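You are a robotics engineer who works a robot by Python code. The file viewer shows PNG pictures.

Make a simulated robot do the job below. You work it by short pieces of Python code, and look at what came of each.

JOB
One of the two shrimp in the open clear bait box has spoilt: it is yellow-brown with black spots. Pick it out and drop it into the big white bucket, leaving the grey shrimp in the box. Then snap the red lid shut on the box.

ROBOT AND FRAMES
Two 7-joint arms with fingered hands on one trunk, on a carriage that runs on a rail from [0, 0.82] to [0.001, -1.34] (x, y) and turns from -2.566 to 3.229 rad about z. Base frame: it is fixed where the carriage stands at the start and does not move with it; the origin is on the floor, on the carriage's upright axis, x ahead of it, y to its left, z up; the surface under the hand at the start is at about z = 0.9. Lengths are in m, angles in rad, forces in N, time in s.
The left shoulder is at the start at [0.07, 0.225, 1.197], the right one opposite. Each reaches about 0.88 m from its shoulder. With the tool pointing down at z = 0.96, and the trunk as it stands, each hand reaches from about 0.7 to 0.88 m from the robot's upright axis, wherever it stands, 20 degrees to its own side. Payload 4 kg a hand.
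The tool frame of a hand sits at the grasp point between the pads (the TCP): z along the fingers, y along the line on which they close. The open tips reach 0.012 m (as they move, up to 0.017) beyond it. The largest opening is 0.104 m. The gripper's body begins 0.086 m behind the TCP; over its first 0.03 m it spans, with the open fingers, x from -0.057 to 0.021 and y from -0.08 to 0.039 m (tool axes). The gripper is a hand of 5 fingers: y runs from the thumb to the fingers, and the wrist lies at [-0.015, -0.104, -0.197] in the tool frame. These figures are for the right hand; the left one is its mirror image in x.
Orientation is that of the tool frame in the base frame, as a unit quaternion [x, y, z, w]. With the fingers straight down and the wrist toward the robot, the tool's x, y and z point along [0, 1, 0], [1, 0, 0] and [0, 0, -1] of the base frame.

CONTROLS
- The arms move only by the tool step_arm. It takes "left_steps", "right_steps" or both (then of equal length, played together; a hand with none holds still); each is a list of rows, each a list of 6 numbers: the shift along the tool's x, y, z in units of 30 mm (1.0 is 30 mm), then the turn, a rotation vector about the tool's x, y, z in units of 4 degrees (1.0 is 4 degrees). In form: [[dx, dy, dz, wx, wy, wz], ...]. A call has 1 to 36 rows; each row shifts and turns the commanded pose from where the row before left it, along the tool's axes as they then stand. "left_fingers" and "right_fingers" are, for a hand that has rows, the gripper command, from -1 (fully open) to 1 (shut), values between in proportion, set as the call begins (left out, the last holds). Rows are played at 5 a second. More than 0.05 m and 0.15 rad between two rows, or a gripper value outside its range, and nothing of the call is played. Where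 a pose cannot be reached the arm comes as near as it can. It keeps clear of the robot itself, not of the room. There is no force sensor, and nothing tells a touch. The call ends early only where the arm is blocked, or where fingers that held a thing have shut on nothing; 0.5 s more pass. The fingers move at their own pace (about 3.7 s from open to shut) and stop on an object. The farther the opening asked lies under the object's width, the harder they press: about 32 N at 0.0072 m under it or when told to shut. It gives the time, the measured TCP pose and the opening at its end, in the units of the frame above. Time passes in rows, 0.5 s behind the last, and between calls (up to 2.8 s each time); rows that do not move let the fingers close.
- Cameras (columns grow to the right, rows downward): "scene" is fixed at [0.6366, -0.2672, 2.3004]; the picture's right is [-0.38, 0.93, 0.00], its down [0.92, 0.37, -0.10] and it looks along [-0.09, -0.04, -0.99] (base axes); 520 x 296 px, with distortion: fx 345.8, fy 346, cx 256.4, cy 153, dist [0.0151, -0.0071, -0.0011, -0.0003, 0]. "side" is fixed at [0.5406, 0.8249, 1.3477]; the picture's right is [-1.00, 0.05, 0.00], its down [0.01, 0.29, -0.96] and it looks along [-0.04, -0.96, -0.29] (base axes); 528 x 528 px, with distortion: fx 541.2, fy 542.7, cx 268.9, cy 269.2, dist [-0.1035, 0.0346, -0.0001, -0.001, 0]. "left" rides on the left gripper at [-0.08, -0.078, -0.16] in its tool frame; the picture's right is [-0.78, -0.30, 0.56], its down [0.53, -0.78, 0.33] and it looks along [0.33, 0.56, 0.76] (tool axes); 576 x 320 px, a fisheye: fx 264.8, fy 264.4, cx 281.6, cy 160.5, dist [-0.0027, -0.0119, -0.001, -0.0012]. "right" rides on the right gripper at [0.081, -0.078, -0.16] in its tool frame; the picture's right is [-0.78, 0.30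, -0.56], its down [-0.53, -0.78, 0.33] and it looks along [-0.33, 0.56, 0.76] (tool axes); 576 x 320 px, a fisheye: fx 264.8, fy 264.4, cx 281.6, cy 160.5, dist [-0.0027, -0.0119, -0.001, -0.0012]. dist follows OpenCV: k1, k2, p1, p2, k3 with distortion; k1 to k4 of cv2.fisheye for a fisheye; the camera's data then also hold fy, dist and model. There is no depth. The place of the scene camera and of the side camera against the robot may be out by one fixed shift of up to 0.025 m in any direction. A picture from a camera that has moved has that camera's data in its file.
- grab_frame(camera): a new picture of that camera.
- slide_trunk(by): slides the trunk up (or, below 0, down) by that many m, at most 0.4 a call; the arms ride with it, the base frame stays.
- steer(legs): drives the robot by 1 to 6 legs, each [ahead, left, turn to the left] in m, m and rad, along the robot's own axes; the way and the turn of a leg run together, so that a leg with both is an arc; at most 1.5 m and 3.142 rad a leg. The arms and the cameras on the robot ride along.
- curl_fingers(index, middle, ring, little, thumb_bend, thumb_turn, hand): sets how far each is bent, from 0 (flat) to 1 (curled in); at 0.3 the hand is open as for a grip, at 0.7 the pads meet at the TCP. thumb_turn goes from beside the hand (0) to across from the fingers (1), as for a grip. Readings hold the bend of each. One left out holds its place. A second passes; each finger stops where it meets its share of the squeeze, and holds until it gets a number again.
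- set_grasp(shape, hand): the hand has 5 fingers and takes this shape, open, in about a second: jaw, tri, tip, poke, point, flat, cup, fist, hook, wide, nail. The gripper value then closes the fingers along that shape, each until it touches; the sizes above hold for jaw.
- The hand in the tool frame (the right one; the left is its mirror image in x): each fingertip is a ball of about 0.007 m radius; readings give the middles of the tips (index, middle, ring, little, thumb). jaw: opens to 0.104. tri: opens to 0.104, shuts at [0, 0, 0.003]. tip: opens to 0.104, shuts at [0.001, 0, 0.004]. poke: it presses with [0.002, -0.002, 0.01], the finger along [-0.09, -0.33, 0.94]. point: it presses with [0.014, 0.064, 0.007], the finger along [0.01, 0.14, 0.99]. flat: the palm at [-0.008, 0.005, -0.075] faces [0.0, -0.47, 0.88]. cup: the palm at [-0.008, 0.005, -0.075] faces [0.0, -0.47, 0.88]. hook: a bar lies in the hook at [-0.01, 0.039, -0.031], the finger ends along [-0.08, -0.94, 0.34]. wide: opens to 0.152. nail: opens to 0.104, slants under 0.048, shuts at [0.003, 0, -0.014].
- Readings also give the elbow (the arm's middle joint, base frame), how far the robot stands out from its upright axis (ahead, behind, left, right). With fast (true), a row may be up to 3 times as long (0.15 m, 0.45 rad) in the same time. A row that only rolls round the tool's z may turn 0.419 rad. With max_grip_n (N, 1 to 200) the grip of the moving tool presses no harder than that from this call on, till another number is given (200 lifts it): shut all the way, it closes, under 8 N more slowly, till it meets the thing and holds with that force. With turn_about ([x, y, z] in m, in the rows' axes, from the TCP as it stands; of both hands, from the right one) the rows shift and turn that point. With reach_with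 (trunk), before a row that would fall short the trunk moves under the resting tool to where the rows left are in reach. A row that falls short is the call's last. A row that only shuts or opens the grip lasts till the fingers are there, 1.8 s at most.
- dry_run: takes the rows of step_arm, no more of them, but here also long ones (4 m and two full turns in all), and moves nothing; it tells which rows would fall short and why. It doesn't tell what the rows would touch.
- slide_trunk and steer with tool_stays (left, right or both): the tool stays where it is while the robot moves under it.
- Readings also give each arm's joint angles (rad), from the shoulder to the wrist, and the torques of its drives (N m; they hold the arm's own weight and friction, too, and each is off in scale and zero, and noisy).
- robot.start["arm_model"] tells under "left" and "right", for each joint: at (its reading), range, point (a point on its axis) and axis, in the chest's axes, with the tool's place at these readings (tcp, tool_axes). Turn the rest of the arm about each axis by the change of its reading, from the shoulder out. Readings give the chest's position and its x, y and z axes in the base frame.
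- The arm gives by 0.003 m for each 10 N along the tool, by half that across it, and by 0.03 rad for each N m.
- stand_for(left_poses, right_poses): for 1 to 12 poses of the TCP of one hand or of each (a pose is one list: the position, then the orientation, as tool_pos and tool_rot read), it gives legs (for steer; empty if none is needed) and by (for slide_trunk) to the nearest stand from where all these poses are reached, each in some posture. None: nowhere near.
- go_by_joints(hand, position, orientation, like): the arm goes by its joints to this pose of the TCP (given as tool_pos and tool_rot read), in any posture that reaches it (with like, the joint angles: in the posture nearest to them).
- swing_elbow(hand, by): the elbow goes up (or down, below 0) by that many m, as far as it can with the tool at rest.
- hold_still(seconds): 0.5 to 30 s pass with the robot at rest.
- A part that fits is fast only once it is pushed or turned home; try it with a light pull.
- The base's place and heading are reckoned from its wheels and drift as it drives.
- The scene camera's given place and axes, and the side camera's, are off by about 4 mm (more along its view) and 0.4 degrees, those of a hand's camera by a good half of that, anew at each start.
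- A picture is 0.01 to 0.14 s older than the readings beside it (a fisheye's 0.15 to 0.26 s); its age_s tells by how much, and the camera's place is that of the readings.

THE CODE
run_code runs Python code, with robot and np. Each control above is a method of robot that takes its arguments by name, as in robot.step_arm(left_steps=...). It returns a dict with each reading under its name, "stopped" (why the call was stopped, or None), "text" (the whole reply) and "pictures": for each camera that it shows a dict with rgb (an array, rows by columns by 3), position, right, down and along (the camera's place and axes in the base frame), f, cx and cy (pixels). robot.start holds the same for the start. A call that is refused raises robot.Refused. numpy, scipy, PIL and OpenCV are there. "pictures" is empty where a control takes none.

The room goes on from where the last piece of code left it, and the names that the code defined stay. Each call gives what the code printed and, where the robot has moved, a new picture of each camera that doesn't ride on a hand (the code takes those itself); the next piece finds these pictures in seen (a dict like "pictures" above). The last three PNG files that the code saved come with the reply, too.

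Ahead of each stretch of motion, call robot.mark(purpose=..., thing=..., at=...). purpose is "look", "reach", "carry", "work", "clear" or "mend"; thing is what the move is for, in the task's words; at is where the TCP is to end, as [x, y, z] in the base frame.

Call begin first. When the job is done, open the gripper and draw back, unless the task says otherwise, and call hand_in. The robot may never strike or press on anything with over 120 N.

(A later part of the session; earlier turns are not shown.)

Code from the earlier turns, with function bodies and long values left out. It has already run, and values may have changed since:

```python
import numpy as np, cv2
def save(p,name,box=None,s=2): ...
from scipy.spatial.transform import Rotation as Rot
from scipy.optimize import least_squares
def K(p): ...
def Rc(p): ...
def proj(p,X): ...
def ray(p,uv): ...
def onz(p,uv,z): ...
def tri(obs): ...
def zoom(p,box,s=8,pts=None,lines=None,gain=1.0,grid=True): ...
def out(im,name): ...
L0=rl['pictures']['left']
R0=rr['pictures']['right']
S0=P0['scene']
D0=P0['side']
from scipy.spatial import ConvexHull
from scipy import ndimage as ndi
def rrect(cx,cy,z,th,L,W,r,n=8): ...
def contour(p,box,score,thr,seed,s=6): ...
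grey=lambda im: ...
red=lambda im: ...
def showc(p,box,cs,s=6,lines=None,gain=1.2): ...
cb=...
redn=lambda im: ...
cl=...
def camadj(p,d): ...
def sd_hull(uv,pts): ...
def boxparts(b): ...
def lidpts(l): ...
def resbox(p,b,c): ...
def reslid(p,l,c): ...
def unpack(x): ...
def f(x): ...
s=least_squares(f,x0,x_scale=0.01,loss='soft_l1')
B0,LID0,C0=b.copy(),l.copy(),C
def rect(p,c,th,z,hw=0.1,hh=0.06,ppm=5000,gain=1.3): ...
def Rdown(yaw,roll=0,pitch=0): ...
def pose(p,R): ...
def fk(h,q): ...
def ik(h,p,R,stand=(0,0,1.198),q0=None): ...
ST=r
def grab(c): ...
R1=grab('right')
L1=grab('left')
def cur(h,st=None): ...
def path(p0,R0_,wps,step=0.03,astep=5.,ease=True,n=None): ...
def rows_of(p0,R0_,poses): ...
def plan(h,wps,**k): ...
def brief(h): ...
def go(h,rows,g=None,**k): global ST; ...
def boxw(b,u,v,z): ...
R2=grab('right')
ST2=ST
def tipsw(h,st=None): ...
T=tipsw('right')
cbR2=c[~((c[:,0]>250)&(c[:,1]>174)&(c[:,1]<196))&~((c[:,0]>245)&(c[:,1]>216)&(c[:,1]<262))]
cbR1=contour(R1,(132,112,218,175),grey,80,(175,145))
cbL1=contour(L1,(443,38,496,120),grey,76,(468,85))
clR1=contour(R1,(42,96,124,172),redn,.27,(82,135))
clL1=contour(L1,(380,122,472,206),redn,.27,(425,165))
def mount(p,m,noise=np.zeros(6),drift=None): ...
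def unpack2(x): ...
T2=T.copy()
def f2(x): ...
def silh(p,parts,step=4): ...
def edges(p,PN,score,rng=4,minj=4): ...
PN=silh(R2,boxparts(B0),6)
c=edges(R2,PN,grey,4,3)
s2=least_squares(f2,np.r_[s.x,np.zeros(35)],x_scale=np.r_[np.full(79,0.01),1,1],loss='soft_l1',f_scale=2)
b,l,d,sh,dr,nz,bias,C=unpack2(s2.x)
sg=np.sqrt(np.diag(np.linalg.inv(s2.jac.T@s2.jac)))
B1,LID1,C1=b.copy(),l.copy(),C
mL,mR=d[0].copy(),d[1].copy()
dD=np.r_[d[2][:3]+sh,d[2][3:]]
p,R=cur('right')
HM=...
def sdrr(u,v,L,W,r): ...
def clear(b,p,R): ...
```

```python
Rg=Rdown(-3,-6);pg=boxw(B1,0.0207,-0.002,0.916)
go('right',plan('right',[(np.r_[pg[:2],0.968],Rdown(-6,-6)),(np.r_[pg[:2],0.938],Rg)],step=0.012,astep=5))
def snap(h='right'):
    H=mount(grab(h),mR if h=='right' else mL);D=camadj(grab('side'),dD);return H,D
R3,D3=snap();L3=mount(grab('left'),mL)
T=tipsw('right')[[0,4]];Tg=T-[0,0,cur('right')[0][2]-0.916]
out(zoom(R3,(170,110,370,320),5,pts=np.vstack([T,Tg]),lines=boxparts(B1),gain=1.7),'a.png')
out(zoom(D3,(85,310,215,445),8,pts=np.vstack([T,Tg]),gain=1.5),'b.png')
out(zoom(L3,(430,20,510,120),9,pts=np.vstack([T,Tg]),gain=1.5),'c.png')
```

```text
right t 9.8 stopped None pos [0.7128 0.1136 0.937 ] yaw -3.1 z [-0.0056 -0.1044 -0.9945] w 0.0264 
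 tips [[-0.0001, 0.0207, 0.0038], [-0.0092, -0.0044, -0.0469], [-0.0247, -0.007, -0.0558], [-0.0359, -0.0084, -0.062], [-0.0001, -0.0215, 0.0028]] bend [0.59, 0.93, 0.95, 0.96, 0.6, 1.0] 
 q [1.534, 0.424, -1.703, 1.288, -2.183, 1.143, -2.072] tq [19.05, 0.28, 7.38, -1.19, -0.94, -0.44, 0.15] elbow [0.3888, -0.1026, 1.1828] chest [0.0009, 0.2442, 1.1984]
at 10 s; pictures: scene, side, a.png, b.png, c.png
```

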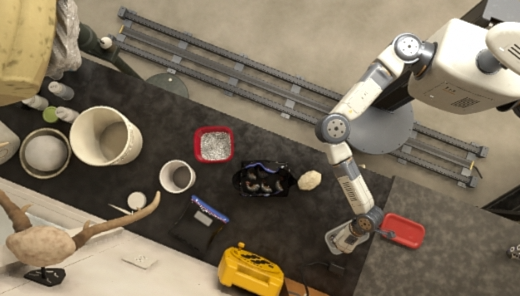

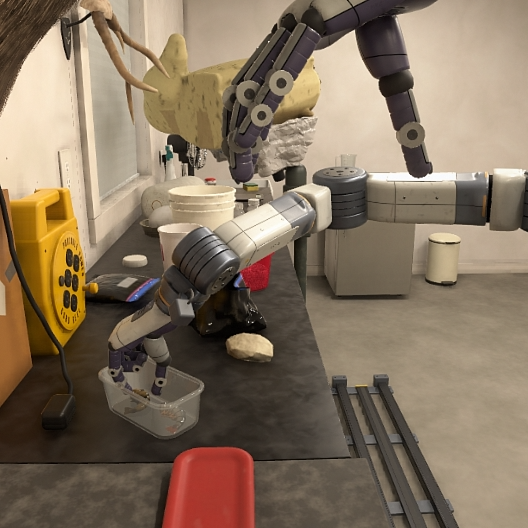

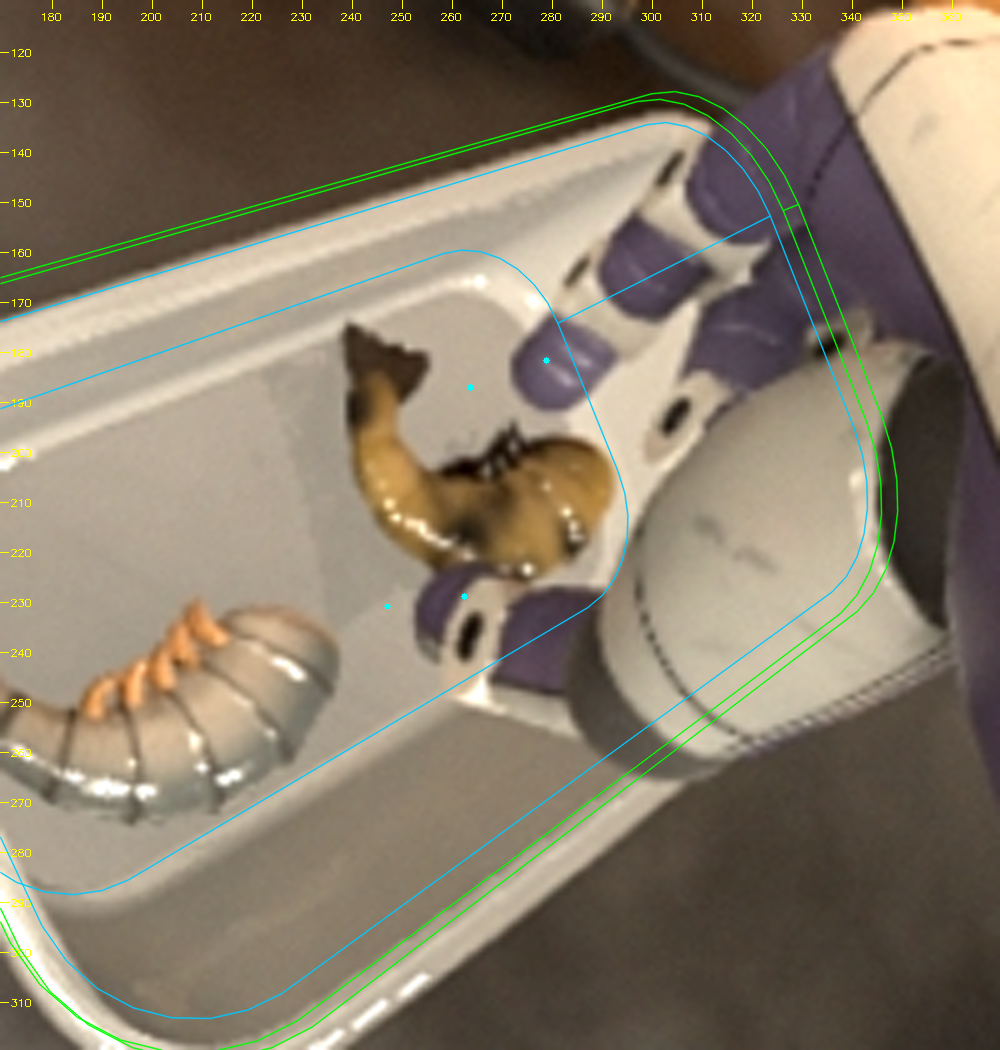

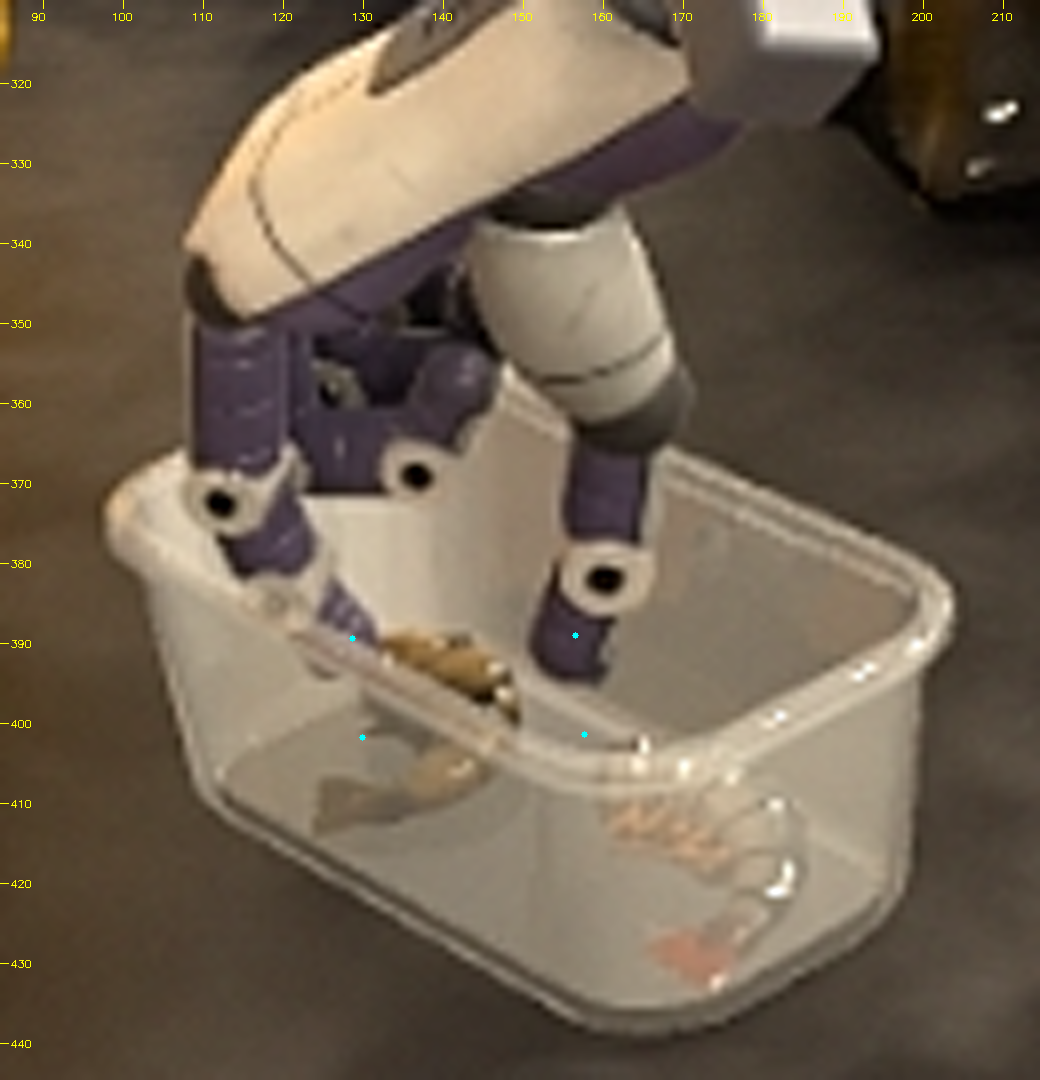

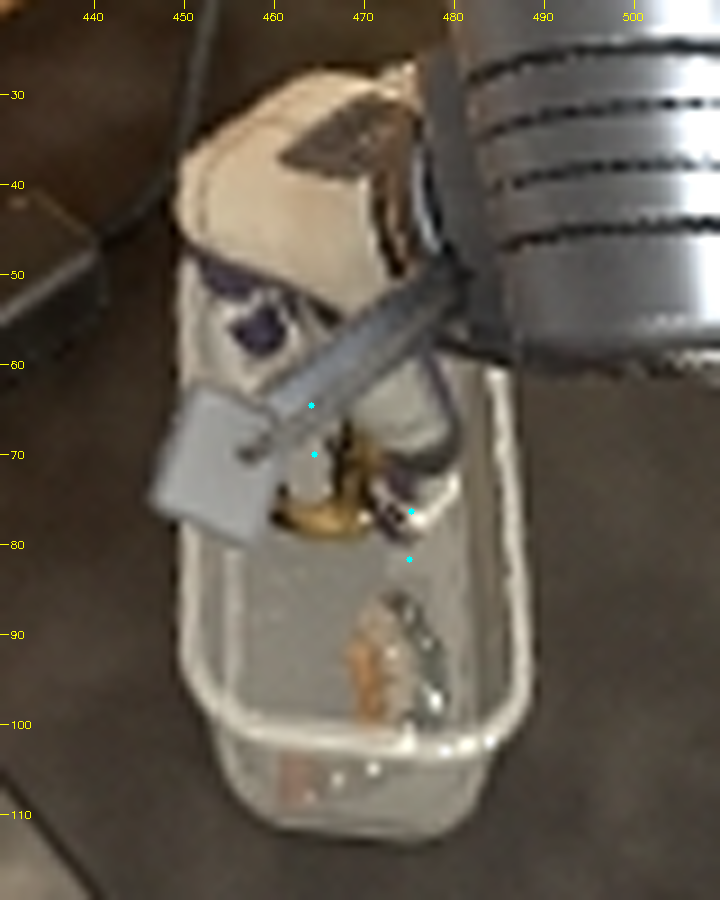

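```python
ST3=ST;R3raw=grab('right')
PN=silh(R3,boxparts(B1),6);PN[:,:2]+=[0,5]
c=edges(R3,PN,grey,6,3);c=c[(c[:,0]<305)&~((c[:,0]>298)&(c[:,1]>200))]
cb['R3']=c
hub2={'iP':((303.7,143.3),(105.7,321),(112.2,372.3)),'iD':((285.3,164),(114,335.5),(119.3,385)),'mD':((304.5,193),(128.2,323.3),(136.6,368.9)),'tI':((263.5,237),(141.5,341.6),(160.3,381.9))}
p2,Rr2=cur('right',ST2);p3,Rr3=cur('right',ST3);T3=tipsw('right',ST3)
def f3(x):
    b,l,d,sh,dr,nz,bias,C=unpack2(x);r=[]
    C['R3']=mount(R3raw,d[1],x[81:87]);H=x[87:99].reshape(4,3)
    for k in cb: r.append((resbox(C[k],b,cb[k])-bias[0])/(0.9 if k in('R2','R3','D') else 1.3))
    for k in cl: r.append((reslid(C[k],l,cl[k])-bias[1])/1.3)
    sg=np.array([[.002]*3+[.004]*3]*2+[[.003]*3+[.005]*3]*2)
    r+= [(d/sg).ravel(),sh/0.012,dr/[.002,.004,.003],(np.vstack([nz,x[81:87]])/([.0005]*3+[.002]*3)).ravel(),bias/0.4]
    for Hh,(a,b2,b3) in zip(H,hub2.values()):
        r+=[(proj(mount(R2,d[1]),p2+Rr2.apply(Hh))[0]-a)/0.6,(proj(C['D'],p2+Rr2.apply(Hh))[0]-b2)/0.5,(proj(C['D'],p3+Rr3.apply(Hh))[0]-b3)/0.5]
    r.append(((proj(mount(R2,d[1]),T2[[0,4]])-[(280.5,183.5),(263.5,232.5)])/1.0).ravel())
    r.append(((proj(C['D'],T2[[0,4]])-[(124.6,342),(144.6,349)])/0.6).ravel())
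    r.append(((proj(C['D'],T3[[0,4]])-[(127.3,389.5),(156,390)])/0.6).ravel())
    r.append(((proj(C['L1'],T2[[4]])-[(468.7,57.2)])/0.7).ravel())
    return np.concatenate(r)
s3=least_squares(f3,np.r_[s2.x,np.zeros(6),.008,.04,-.03,.006,.034,-.006,-.003,.005,-.03,.008,-.03,-.016],x_scale=np.r_[np.full(79,0.01),1,1,np.full(18,.01)],loss='soft_l1',f_scale=2)
b,l,d,sh,dr,nz,bias,C=unpack2(s3.x);C['R3']=mount(R3raw,d[1],s3.x[81:87])
print(b);print(l);print(d,sh,dr,bias);print(nz,s3.x[81:87],s3.x[87:].reshape(4,3));print(np.std(s3.fun),s3.fun[-38:].round(1))
B1,LID1,C1=b.copy(),l.copy(),C; mL,mR=d[0].copy(),d[1].copy();dD=np.r_[d[2][:3]+sh,d[2][3:]];dS=np.r_[d[3][:3]+sh,d[3][3:]]
T=tipsw('right')[[0,4]];Tg=T-[0,0,cur('right')[0][2]-0.916]
out(showc(C['R3'],(60,110,370,320),[cb['R3']],4,lines=boxparts(B1),gain=1.6),'a.png')
def inbox(b,X):
    X=np.atleast_2d(X);c,s_=np.cos(b[2]),np.sin(b[2]);dx=X[:,0]-b[0];dy=X[:,1]-b[1];return np.c_[c*dx+s_*dy,-s_*dx+c*dy,X[:,2]]
im=rect(C['R3'],B1,B1[2],B1[4]+0.008,ppm=7000,gain=1.7)
for u,v,_ in inbox(B1,T): cv2.circle(im,(int((u+.1)*7000),int((.06-v)*7000)),49,(0,255,0),1)
out(im,'b.png');print(inbox(B1,T));print(clear(B1,np.r_[p3[:2],0.915],Rr3))
```

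```text
[ 0.6966  0.1263 -0.7279  0.9601  0.9015  0.1603  0.0892  0.0249  0.1408
  0.0713  0.0198]
[0.5981 0.3276 1.5769 0.9247 0.9088 0.1683 0.0969 0.0315]
[[ 0.0002 -0.001   0.0018 -0.0045 -0.0065 -0.0006]
 [ 0.0021  0.0009 -0.0035 -0.0077 -0.0002  0.0042]
 [-0.001  -0.0001 -0.0005  0.0036 -0.0063  0.0012]
 [ 0.0017  0.0005 -0.0001  0.0026 -0.0057  0.0011]] [ 0.0125  0.0051 -0.0097] [-0.0024  0.0013 -0.0026] [-0.019   0.2067]
[[-0.0001  0.0001  0.0002  0.0012  0.0005  0.0001]
 [-0.     -0.      0.0001  0.0012  0.0002 -0.0017]
 [ 0.0002 -0.0001 -0.0002  0.0001 -0.0005  0.0011]
 [ 0.      0.      0.0001  0.0004 -0.0007  0.0001]
 [-0.001  -0.0005  0.0013 -0.0056  0.0051  0.0013]] [ 0.0012  0.0003 -0.0001  0.0012 -0.0015 -0.0013] [[ 0.012   0.0355 -0.0352]
 [ 0.0088  0.0293 -0.0109]
 [-0.0017  0.0035 -0.0322]
 [ 0.0087 -0.0315 -0.0175]]
0.4520321961448564 [-0.2 -0.1  0.3 -0.8 -0.1  0.4 -0.5 -0.   0.7 -1.3 -0.4  0.4 -0.2  0.1
  0.1 -0.7 -0.2  0.4 -0.4  0.3  0.5 -0.4 -1.2 -0.2 -0.4  0.8  0.  -0.2
  0.8 -0.3 -0.2 -0.6  0.4  0.9 -0.9 -0.5 -2.6 -0.8]
[[ 0.0371  0.0138  0.9332]
 [ 0.004  -0.0124  0.9342]]
{'it': np.float64(13.9), 'iD': np.float64(6.2), 'iP': np.float64(0.6), 'iM': np.float64(6.5), 'tt': np.float64(15.1), 'tI': np.float64(10.8), 'tM': np.float64(13.3), 'mD': np.float64(28.8), 'mP': np.float64(14.2), 'rD': np.float64(15.5), 'rP': np.float64(8.8), 'lD': np.float64(7.0), 'lP': np.float64(6.2)}
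at 10 s; pictures: a.png, b.png
```

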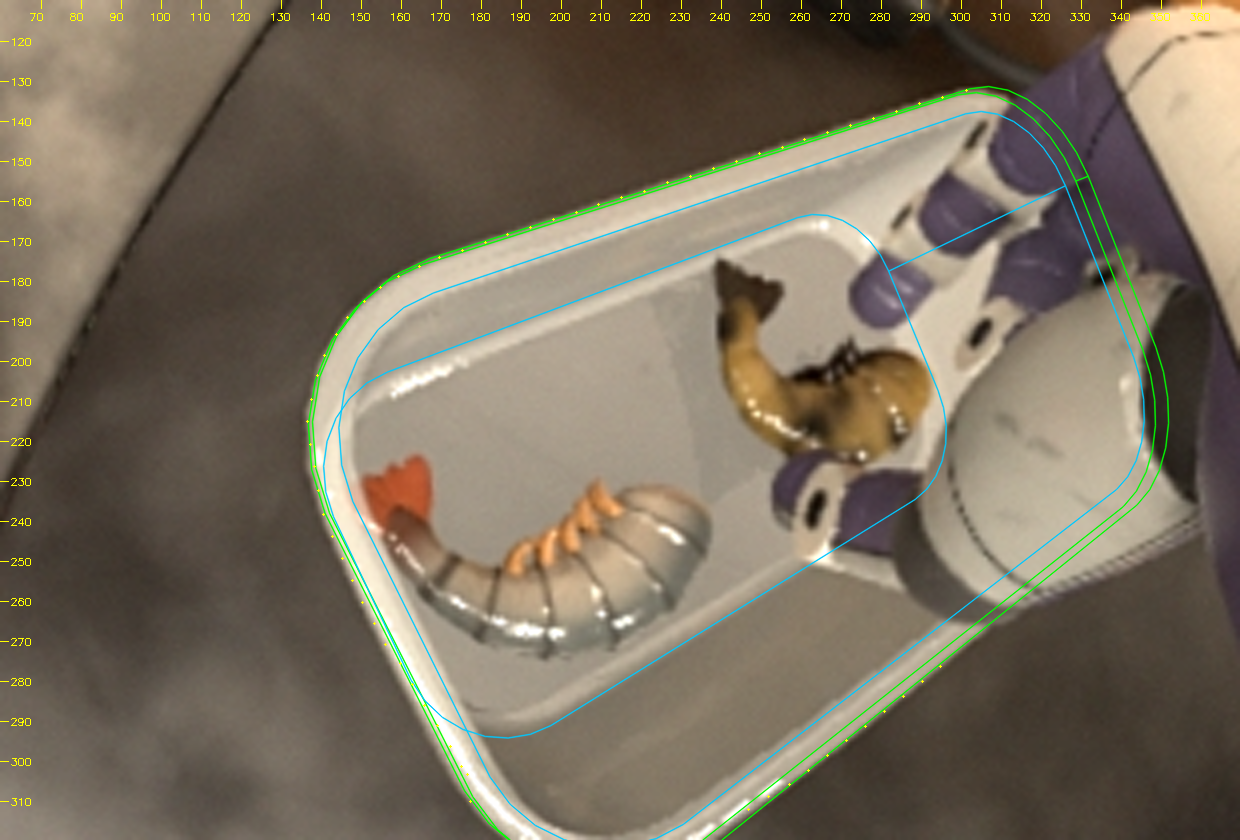

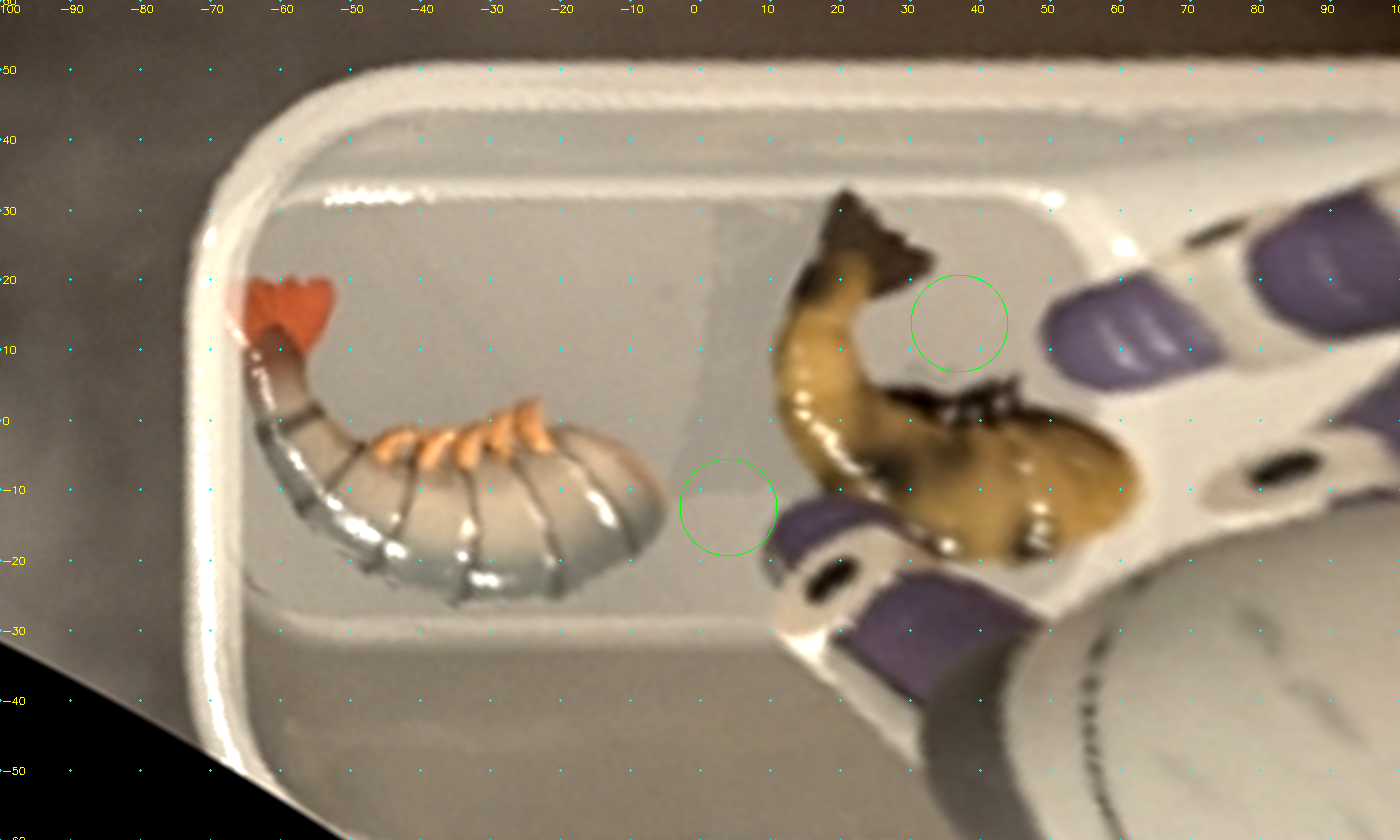

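```python
Rg=Rdown(1,-6);pg=boxw(B1,0.021,-0.0018,0.9152)
go('right',plan('right',[(pg,Rg)],step=0.007))
go('right',[[0]*6],g=1,max_grip_n=6)
R4,D4=snap()
T=tipsw('right')[[0,4]];print(inbox(B1,T))
out(zoom(R4,(150,110,370,320),5,lines=boxparts(B1),gain=1.5),'a.png')
out(zoom(D4,(85,310,215,445),8,gain=1.5),'b.png')
```

```text
right t 11.1 stopped None pos [0.7116 0.1111 0.9163] yaw 1.1 z [-0.0004 -0.0975 -0.9952] w 0.0266 
 tips [[-0.0001, 0.0207, 0.0038], [-0.0092, -0.0044, -0.0469], [-0.0247, -0.007, -0.0558], [-0.0359, -0.0084, -0.062], [-0.0001, -0.0215, 0.0028]] bend [0.58, 0.93, 0.95, 0.96, 0.6, 1.0] 
 q [1.501, 0.445, -1.714, 1.29, -2.189, 1.065, -2.131] tq [18.17, 0.0, 7.43, -0.59, -0.57, -0.45, 0.18] elbow [0.3853, -0.1077, 1.1699] chest [0.0006, 0.2446, 1.1984]
right t 13.1 stopped None pos [0.712  0.1114 0.9166] yaw 1.1 z [-0.0004 -0.0975 -0.9952] w 0.0 
 tips [[0.0014, 0.0076, 0.0052], [-0.0087, -0.0039, -0.0531], [-0.0254, -0.0063, -0.0617], [-0.0363, -0.0071, -0.0665], [-0.0007, -0.0097, 0.003]] bend [0.66, 0.97, 0.99, 1.0, 0.7, 1.0] 
 q [1.501, 0.445, -1.712, 1.288, -2.187, 1.063, -2.133] tq [17.33, -0.2, 6.46, -1.05, -0.55, -0.19, 0.16] elbow [0.3853, -0.1077, 1.1699] chest [0.0005, 0.2446, 1.1984]
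[[ 0.0264  0.0049  0.9113]
 [ 0.015  -0.0082  0.9137]]
at 13 s; pictures: scene, side, a.png, b.png
```

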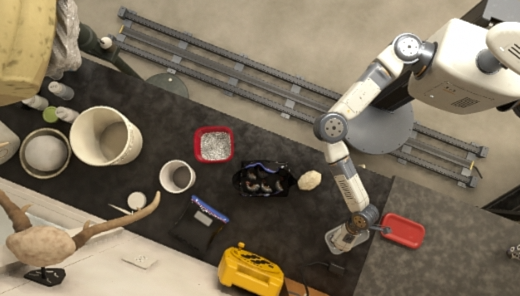

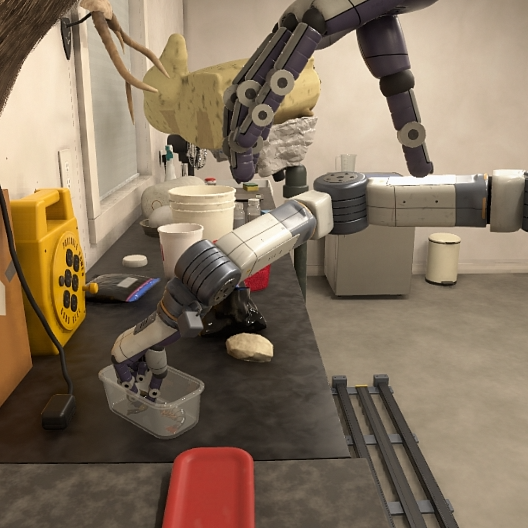

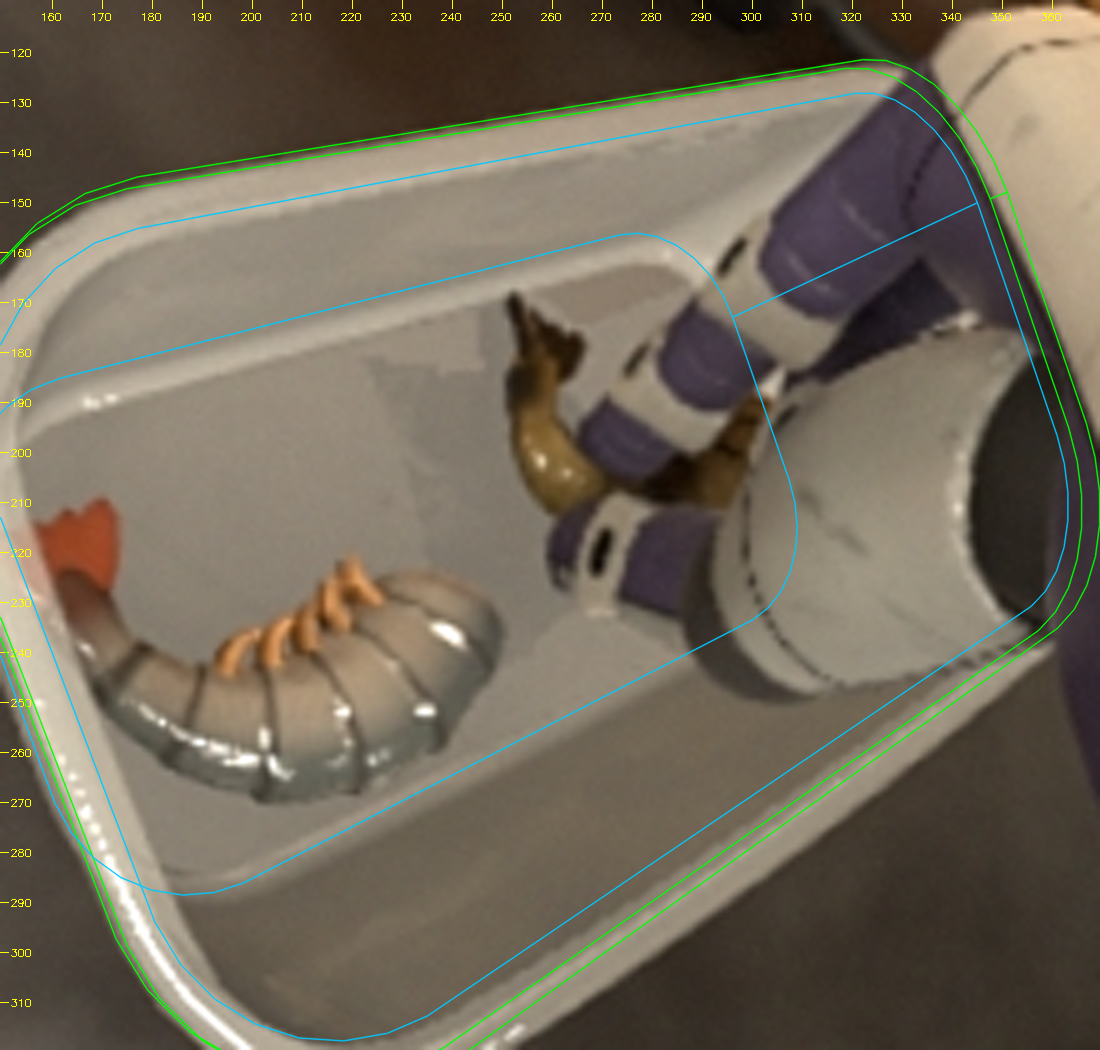

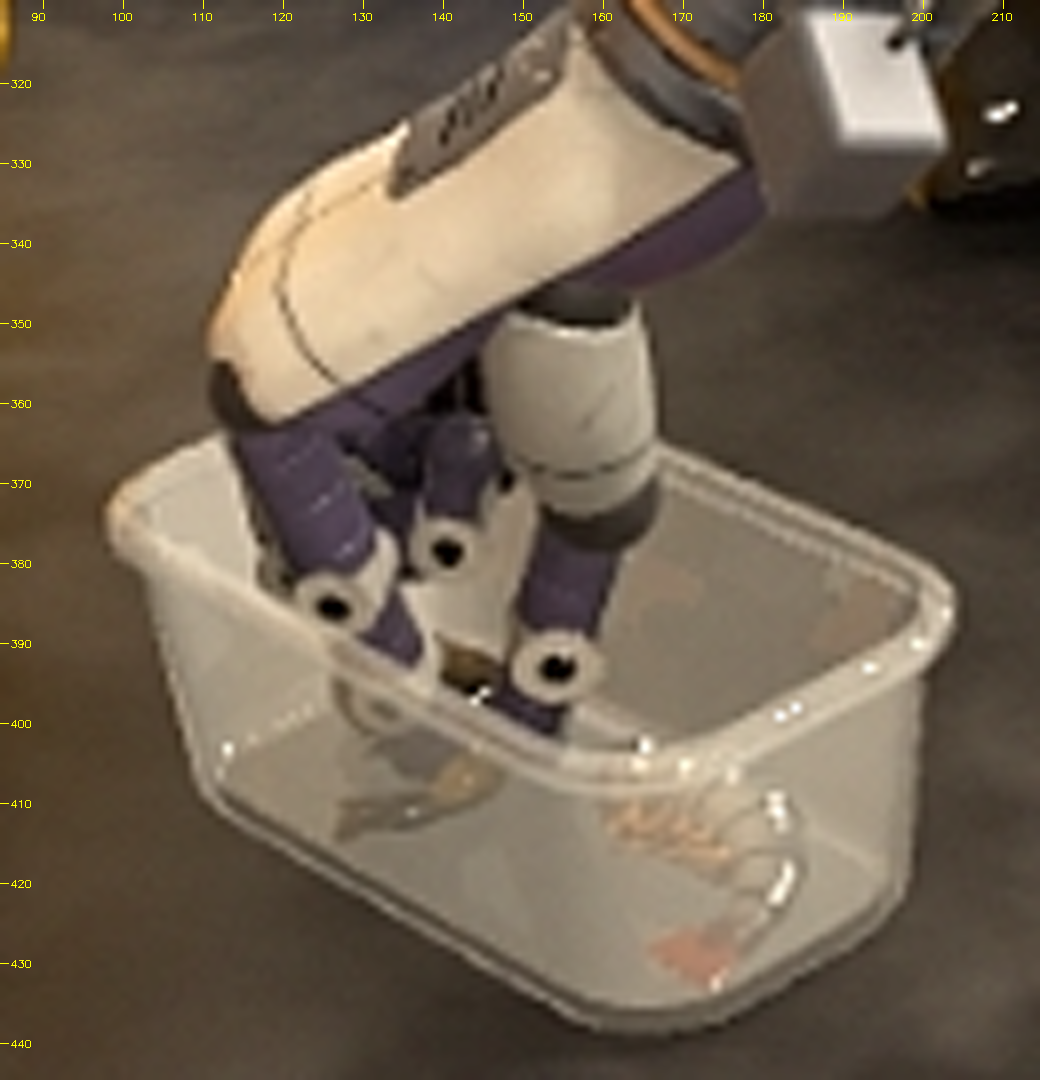

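```python
robot.mark(purpose='carry',thing='spoilt yellow-brown shrimp',at=[0.69,-0.81,1.12])
p,R=cur('right')
go('right',plan('right',[(p+[0,0,0.02],R)],step=0.006))
R5,D5=snap()
out(zoom(R5,(150,110,370,320),5,gain=1.5),'a.png')
out(zoom(D5,(85,310,215,445),8,gain=1.5),'b.png')
```

```text
right t 14.5 stopped None pos [0.7097 0.1106 0.9354] yaw 1.1 z [-0.0004 -0.0975 -0.9952] w 0.0 
 tips [[0.0014, 0.0076, 0.0052], [-0.0096, -0.002, -0.0581], [-0.0251, -0.0037, -0.0665], [-0.0369, -0.0051, -0.07], [-0.0007, -0.0097, 0.003]] bend [0.66, 1.0, 1.0, 1.0, 0.7, 1.0] 
 q [1.531, 0.456, -1.702, 1.309, -2.162, 1.093, -2.145] tq [19.7, -0.8, 7.93, -1.61, -0.72, -0.49, 0.15] elbow [0.3848, -0.1144, 1.1834] chest [0.0009, 0.2445, 1.1984]
at 15 s; pictures: scene, side, a.png, b.png
```

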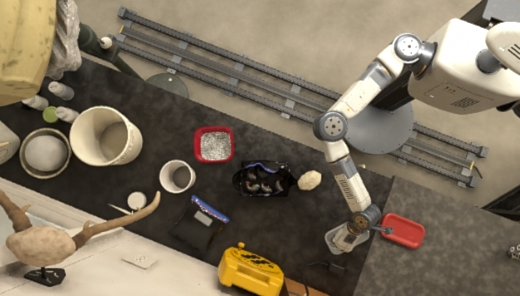

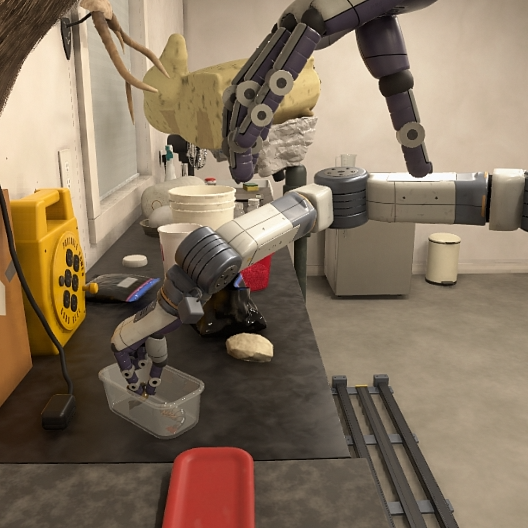

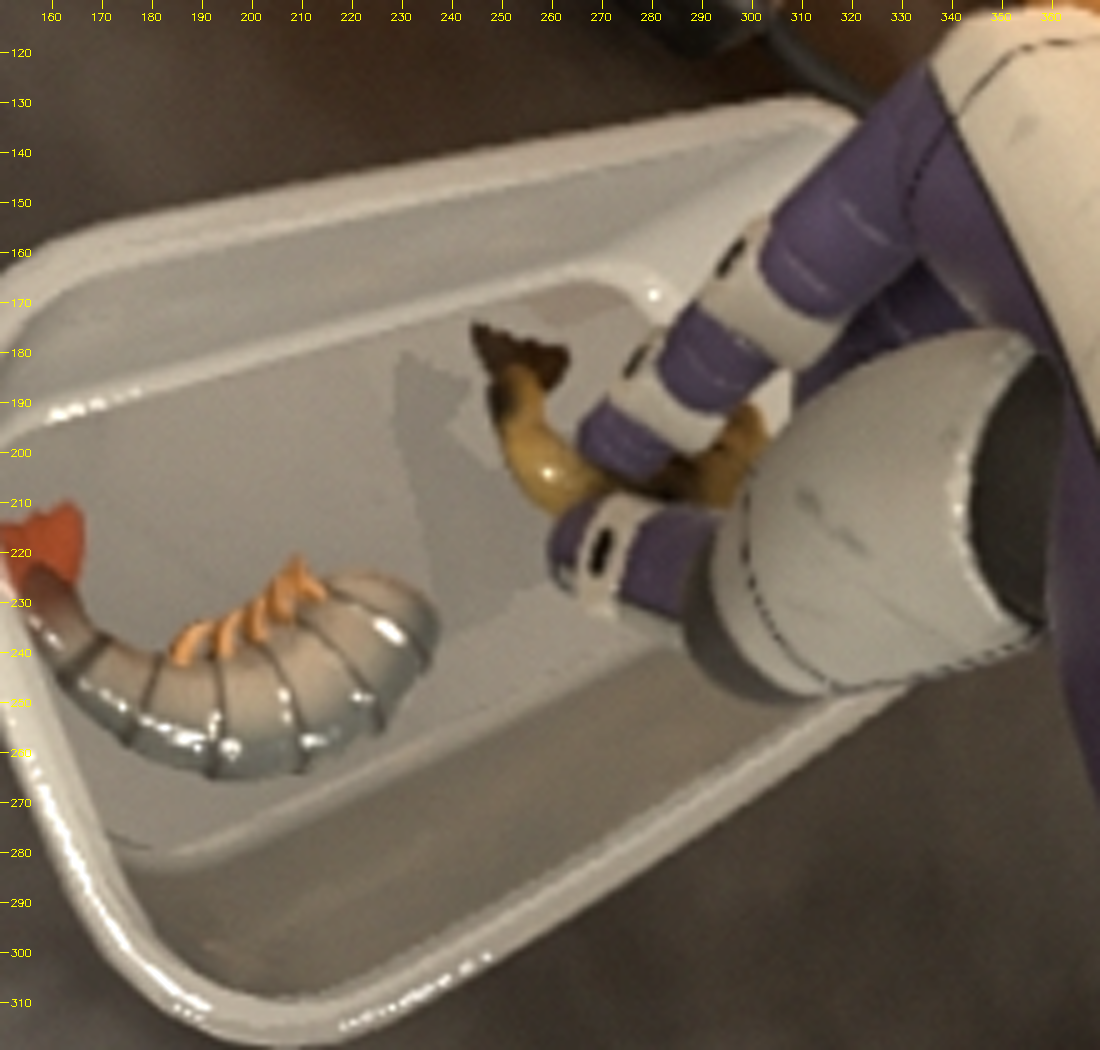

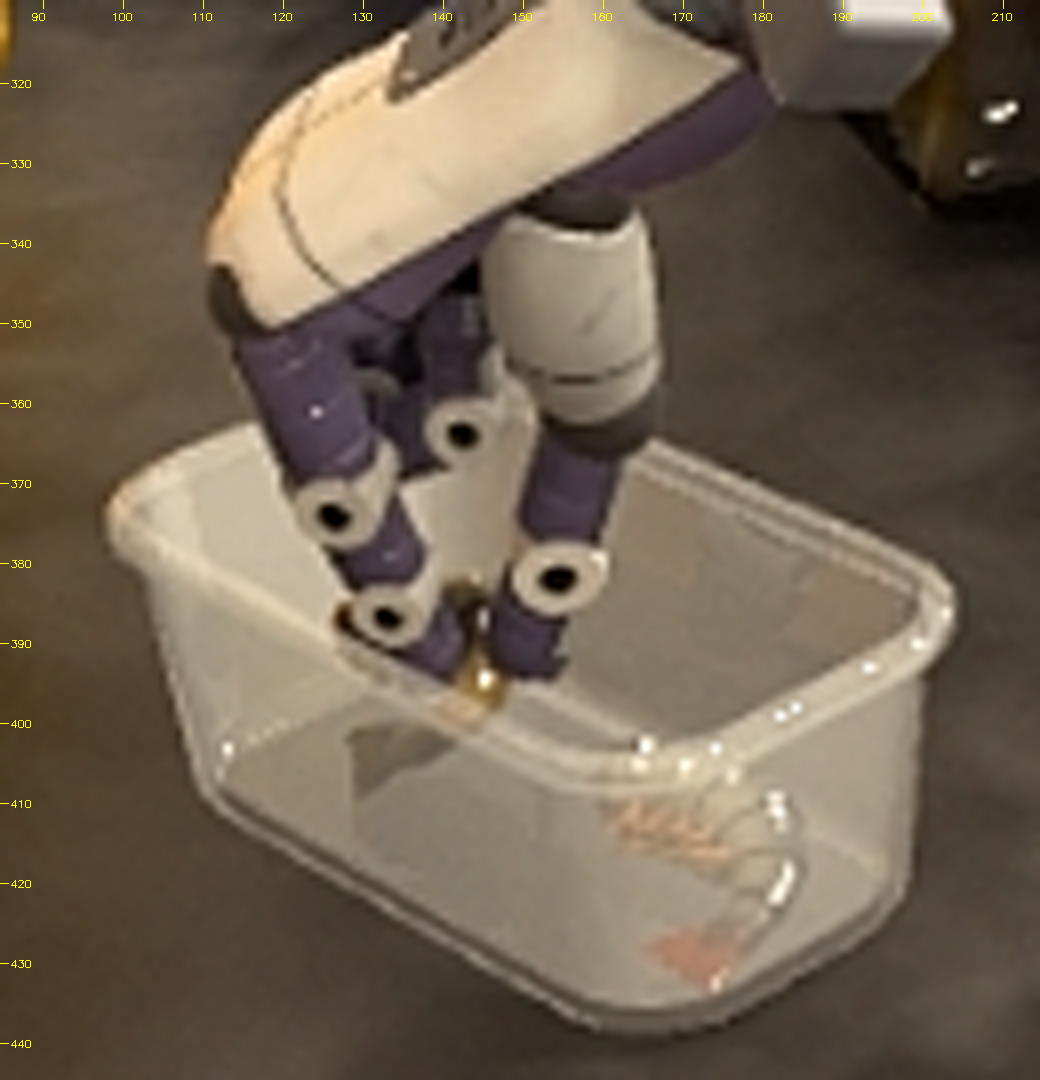

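```python
Sx=C1['S'];Dx=C1['D']
Xb,e=tri([(Dx,(201.7,190.3)),(Sx,(99.3,135.5))]);print('bucket',Xb,e)
rimb=onz(Sx,[(69.5,137),(129.5,135),(100,105.3),(99,165.5)],Xb[2]);print(rimb,rimb.mean(0))
print('bag top',tri([(Dx,(198,251)),(Sx,(235,181))]))
qr=ST['right_joint angles']
for yb in(-0.15,-0.2,-0.25,-0.3):
    print('--',yb)
    for nm,h,p,R in[('drop','right',[0.685,-0.81,1.09],Rdown(-32,0,0)),('over','right',[0.685,-0.81,1.16],Rdown(-32,0,0)),('over p','right',[0.685,-0.81,1.16],Rdown(-32,0,-10)),('lid','left',[0.598,0.31,0.915],Rdown(0)),('lid up','left',[0.598,0.31,1.02],Rdown(0)),('box','left',[0.71,0.115,0.955],Rdown(48)),('box far','left',[0.745,0.085,0.955],Rdown(48)),('box near','left',[0.65,0.17,0.955],Rdown(48))]:
        q,e,pts=ik(h,p,R,(yb,0,1.198),qr);print(nm,q.round(2),round(e,1),'elbow',pts[3].round(2),'wrist',pts[5].round(2))
```

```text
bucket [ 0.6921 -0.839   1.0823] [array([-1.6,  0. ]), array([ 0.5, -1.4])]
[[ 0.7414 -0.9326  1.0823]
 [ 0.6554 -0.7415  1.0823]
 [ 0.5979 -0.8811  1.0823]
 [ 0.7935 -0.7957  1.0823]] [ 0.6971 -0.8377  1.0823]
bag top (array([ 0.6627, -0.3401,  1.0233]), [array([-1.,  0.]), array([ 0.2, -0.6])])
-- -0.15
drop [ 1.79  0.83 -1.76  0.4  -1.57  1.05 -3.  ] 1.2 elbow [ 0.31 -0.61  1.25] wrist [ 0.59 -0.77  1.29]
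over [ 1.92  0.8  -1.83  0.37 -1.57  1.12 -3.  ] 9.6 elbow [ 0.31 -0.61  1.28] wrist [ 0.58 -0.76  1.35]
over p [ 1.87  0.98 -1.64  0.71 -1.84  1.03 -2.82] 0.0 elbow [ 0.27 -0.65  1.26] wrist [ 0.56 -0.75  1.34]
lid [ 1.34  1.27 -1.53  1.55 -1.88  0.78 -2.74] 0.0 elbow [0.19 0.39 1.17] wrist [0.49 0.32 1.11]
lid up [ 1.52  1.29 -1.45  1.58 -1.78  1.02 -2.8 ] 0.0 elbow [0.18 0.4  1.19] wrist [0.49 0.32 1.22]
box [ 1.65  0.53 -1.87  1.23 -2.08  1.37 -1.48] 0.0 elbow [0.37 0.23 1.22] wrist [0.63 0.05 1.15]
box far [ 1.62  0.37 -1.85  1.   -2.04  1.34 -1.56] 0.0 elbow [0.39 0.18 1.21] wrist [0.66 0.02 1.15]
box near [ 1.67  0.78 -1.85  1.54 -2.15  1.41 -1.44] 0.0 elbow [0.32 0.3  1.22] wrist [0.57 0.1  1.15]
-- -0.2
drop [ 1.77  0.95 -1.63  0.76 -1.81  1.12 -2.73] 0.0 elbow [ 0.28 -0.69  1.24] wrist [ 0.59 -0.77  1.29]
over [ 1.89  0.86 -1.65  0.61 -1.78  1.22 -2.83] 0.0 elbow [ 0.3  -0.67  1.27] wrist [ 0.59 -0.77  1.36]
over p [ 1.89  1.03 -1.66  0.95 -1.94  1.09 -2.61] 0.0 elbow [ 0.25 -0.71  1.26] wrist [ 0.56 -0.75  1.34]
lid [ 1.29  1.29 -1.46  1.42 -1.74  0.76 -2.95] 0.0 elbow [0.18 0.35 1.17] wrist [0.49 0.32 1.11]
lid up [ 1.48  1.32 -1.4   1.46 -1.7   1.01 -2.98] 0.0 elbow [0.17 0.35 1.19] wrist [0.49 0.32 1.22]
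box [ 1.64  0.62 -1.84  1.24 -2.1   1.33 -1.56] 0.0 elbow [0.36 0.21 1.21] wrist [0.63 0.05 1.15]
box far [ 1.62  0.47 -1.84  1.02 -2.06  1.3  -1.62] 0.0 elbow [0.38 0.16 1.21] wrist [0.66 0.02 1.15]
box near [ 1.63  0.87 -1.8   1.52 -2.18  1.37 -1.54] 0.0 elbow [0.3  0.27 1.21] wrist [0.57 0.1  1.15]
-- -0.25
drop [ 1.78  0.98 -1.65  0.98 -1.88  1.17 -2.54] 0.0 elbow [ 0.27 -0.75  1.24] wrist [ 0.59 -0.77  1.29]
over [ 1.91  0.91 -1.67  0.86 -1.84  1.27 -2.63] 0.0 elbow [ 0.28 -0.73  1.27] wrist [ 0.59 -0.77  1.36]
over p [ 1.9   1.04 -1.66  1.13 -2.01  1.16 -2.45] 0.0 elbow [ 0.25 -0.76  1.26] wrist [ 0.56 -0.75  1.34]
lid [ 1.73  1.28 -2.06  1.34 -1.57  0.61 -3.  ] 13.0 elbow [0.18 0.3  1.21] wrist [0.49 0.31 1.11]
lid up [ 1.99  1.31 -2.06  1.38 -1.57  0.86 -3.  ] 15.7 elbow [0.17 0.3  1.23] wrist [0.49 0.31 1.22]
box [ 1.62  0.7  -1.81  1.21 -2.12  1.29 -1.65] 0.0 elbow [0.34 0.18 1.21] wrist [0.63 0.05 1.15]
box far [ 1.61  0.55 -1.81  1.01 -2.07  1.26 -1.7 ] 0.0 elbow [0.37 0.14 1.2 ] wrist [0.66 0.02 1.15]
box near [ 1.6   0.95 -1.75  1.47 -2.19  1.32 -1.65] 0.0 elbow [0.28 0.24 1.2 ] wrist [0.57 0.1  1.15]
-- -0.3
drop [ 1.8   0.98 -1.67  1.13 -1.93  1.22 -2.38] 0.0 elbow [ 0.27 -0.8   1.24] wrist [ 0.59 -0.77  1.29]
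over [ 1.93  0.92 -1.69  1.03 -1.87  1.32 -2.47] 0.0 elbow [ 0.28 -0.78  1.27] wrist [ 0.59 -0.77  1.36]
over p [ 1.91  1.02 -1.67  1.26 -2.05  1.22 -2.31] 0.0 elbow [ 0.25 -0.8   1.26] wrist [ 0.56 -0.75  1.34]
lid [ 1.79  1.28 -2.16  1.27 -1.57  0.55 -3.  ] 31.0 elbow [0.18 0.25 1.21] wrist [0.48 0.29 1.11]
lid up [ 2.1   1.31 -2.22  1.32 -1.57  0.8  -3.  ] 34.5 elbow [0.16 0.25 1.24] wrist [0.48 0.28 1.21]
box [ 1.6   0.77 -1.77  1.16 -2.12  1.23 -1.76] 0.0 elbow [0.33 0.15 1.2 ] wrist [0.63 0.05 1.15]
box far [ 1.59  0.61 -1.79  0.97 -2.08  1.21 -1.79] 0.0 elbow [0.36 0.1  1.2 ] wrist [0.66 0.02 1.15]
box near [ 1.57  1.01 -1.71  1.4  -2.18  1.25 -1.77] 0.0 elbow [0.27 0.2  1.2 ] wrist [0.57 0.1  1.15]
at 15 s; pictures: none, as the robot has not moved
```

```python
p,R=cur('right');Rb=Rdown(-42,0,-10)
rows=plan('right',[(np.r_[p[0]-0.003,p[1],1.01],R),(np.array([0.695,0.03,1.11]),Rdown(-8,-4,-2)),(np.array([0.685,-0.18,1.16]),Rdown(-25,-2,-6)),(np.array([0.685,-0.39,1.16]),Rb)],step=0.028)
dr_=robot.dry_run(right_steps=rows);print(len(rows),dr_['text'])
if dr_['text'].startswith('every row'):
    go('right',rows)
    R6,D6=snap()
    save(R6,'a.png');out(zoom(D6,(100,100,330,300),5,gain=1.2),'b.png')
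```

```text
27 every row is in reach
right fingertips at the last pose, as now bent (base frame): [[0.691, -0.394, 1.159], [0.669, -0.388, 1.221], [0.656, -0.397, 1.227], [0.647, -0.405, 1.231], [0.677, -0.384, 1.158]]
right t 20.3 stopped None pos [ 0.684  -0.3893  1.1627] yaw -42.1 z [ 0.1319 -0.1202 -0.9839] w 0.0 
 tips [[0.0011, 0.0056, 0.0047], [-0.0096, -0.002, -0.0581], [-0.0251, -0.0037, -0.0665], [-0.0369, -0.0051, -0.07], [-0.0007, -0.0097, 0.003]] bend [0.66, 1.0, 1.0, 1.0, 0.7, 1.0] 
 q [1.833, 0.981, -1.543, 0.867, -2.098, 1.175, -2.496] tq [14.92, -4.42, 5.93, -0.66, -0.76, -0.94, 0.18] elbow [0.2698, -0.2532, 1.2522] chest [0.0009, 0.2443, 1.1984]
at 20 s; pictures: scene, side, a.png, b.png
```

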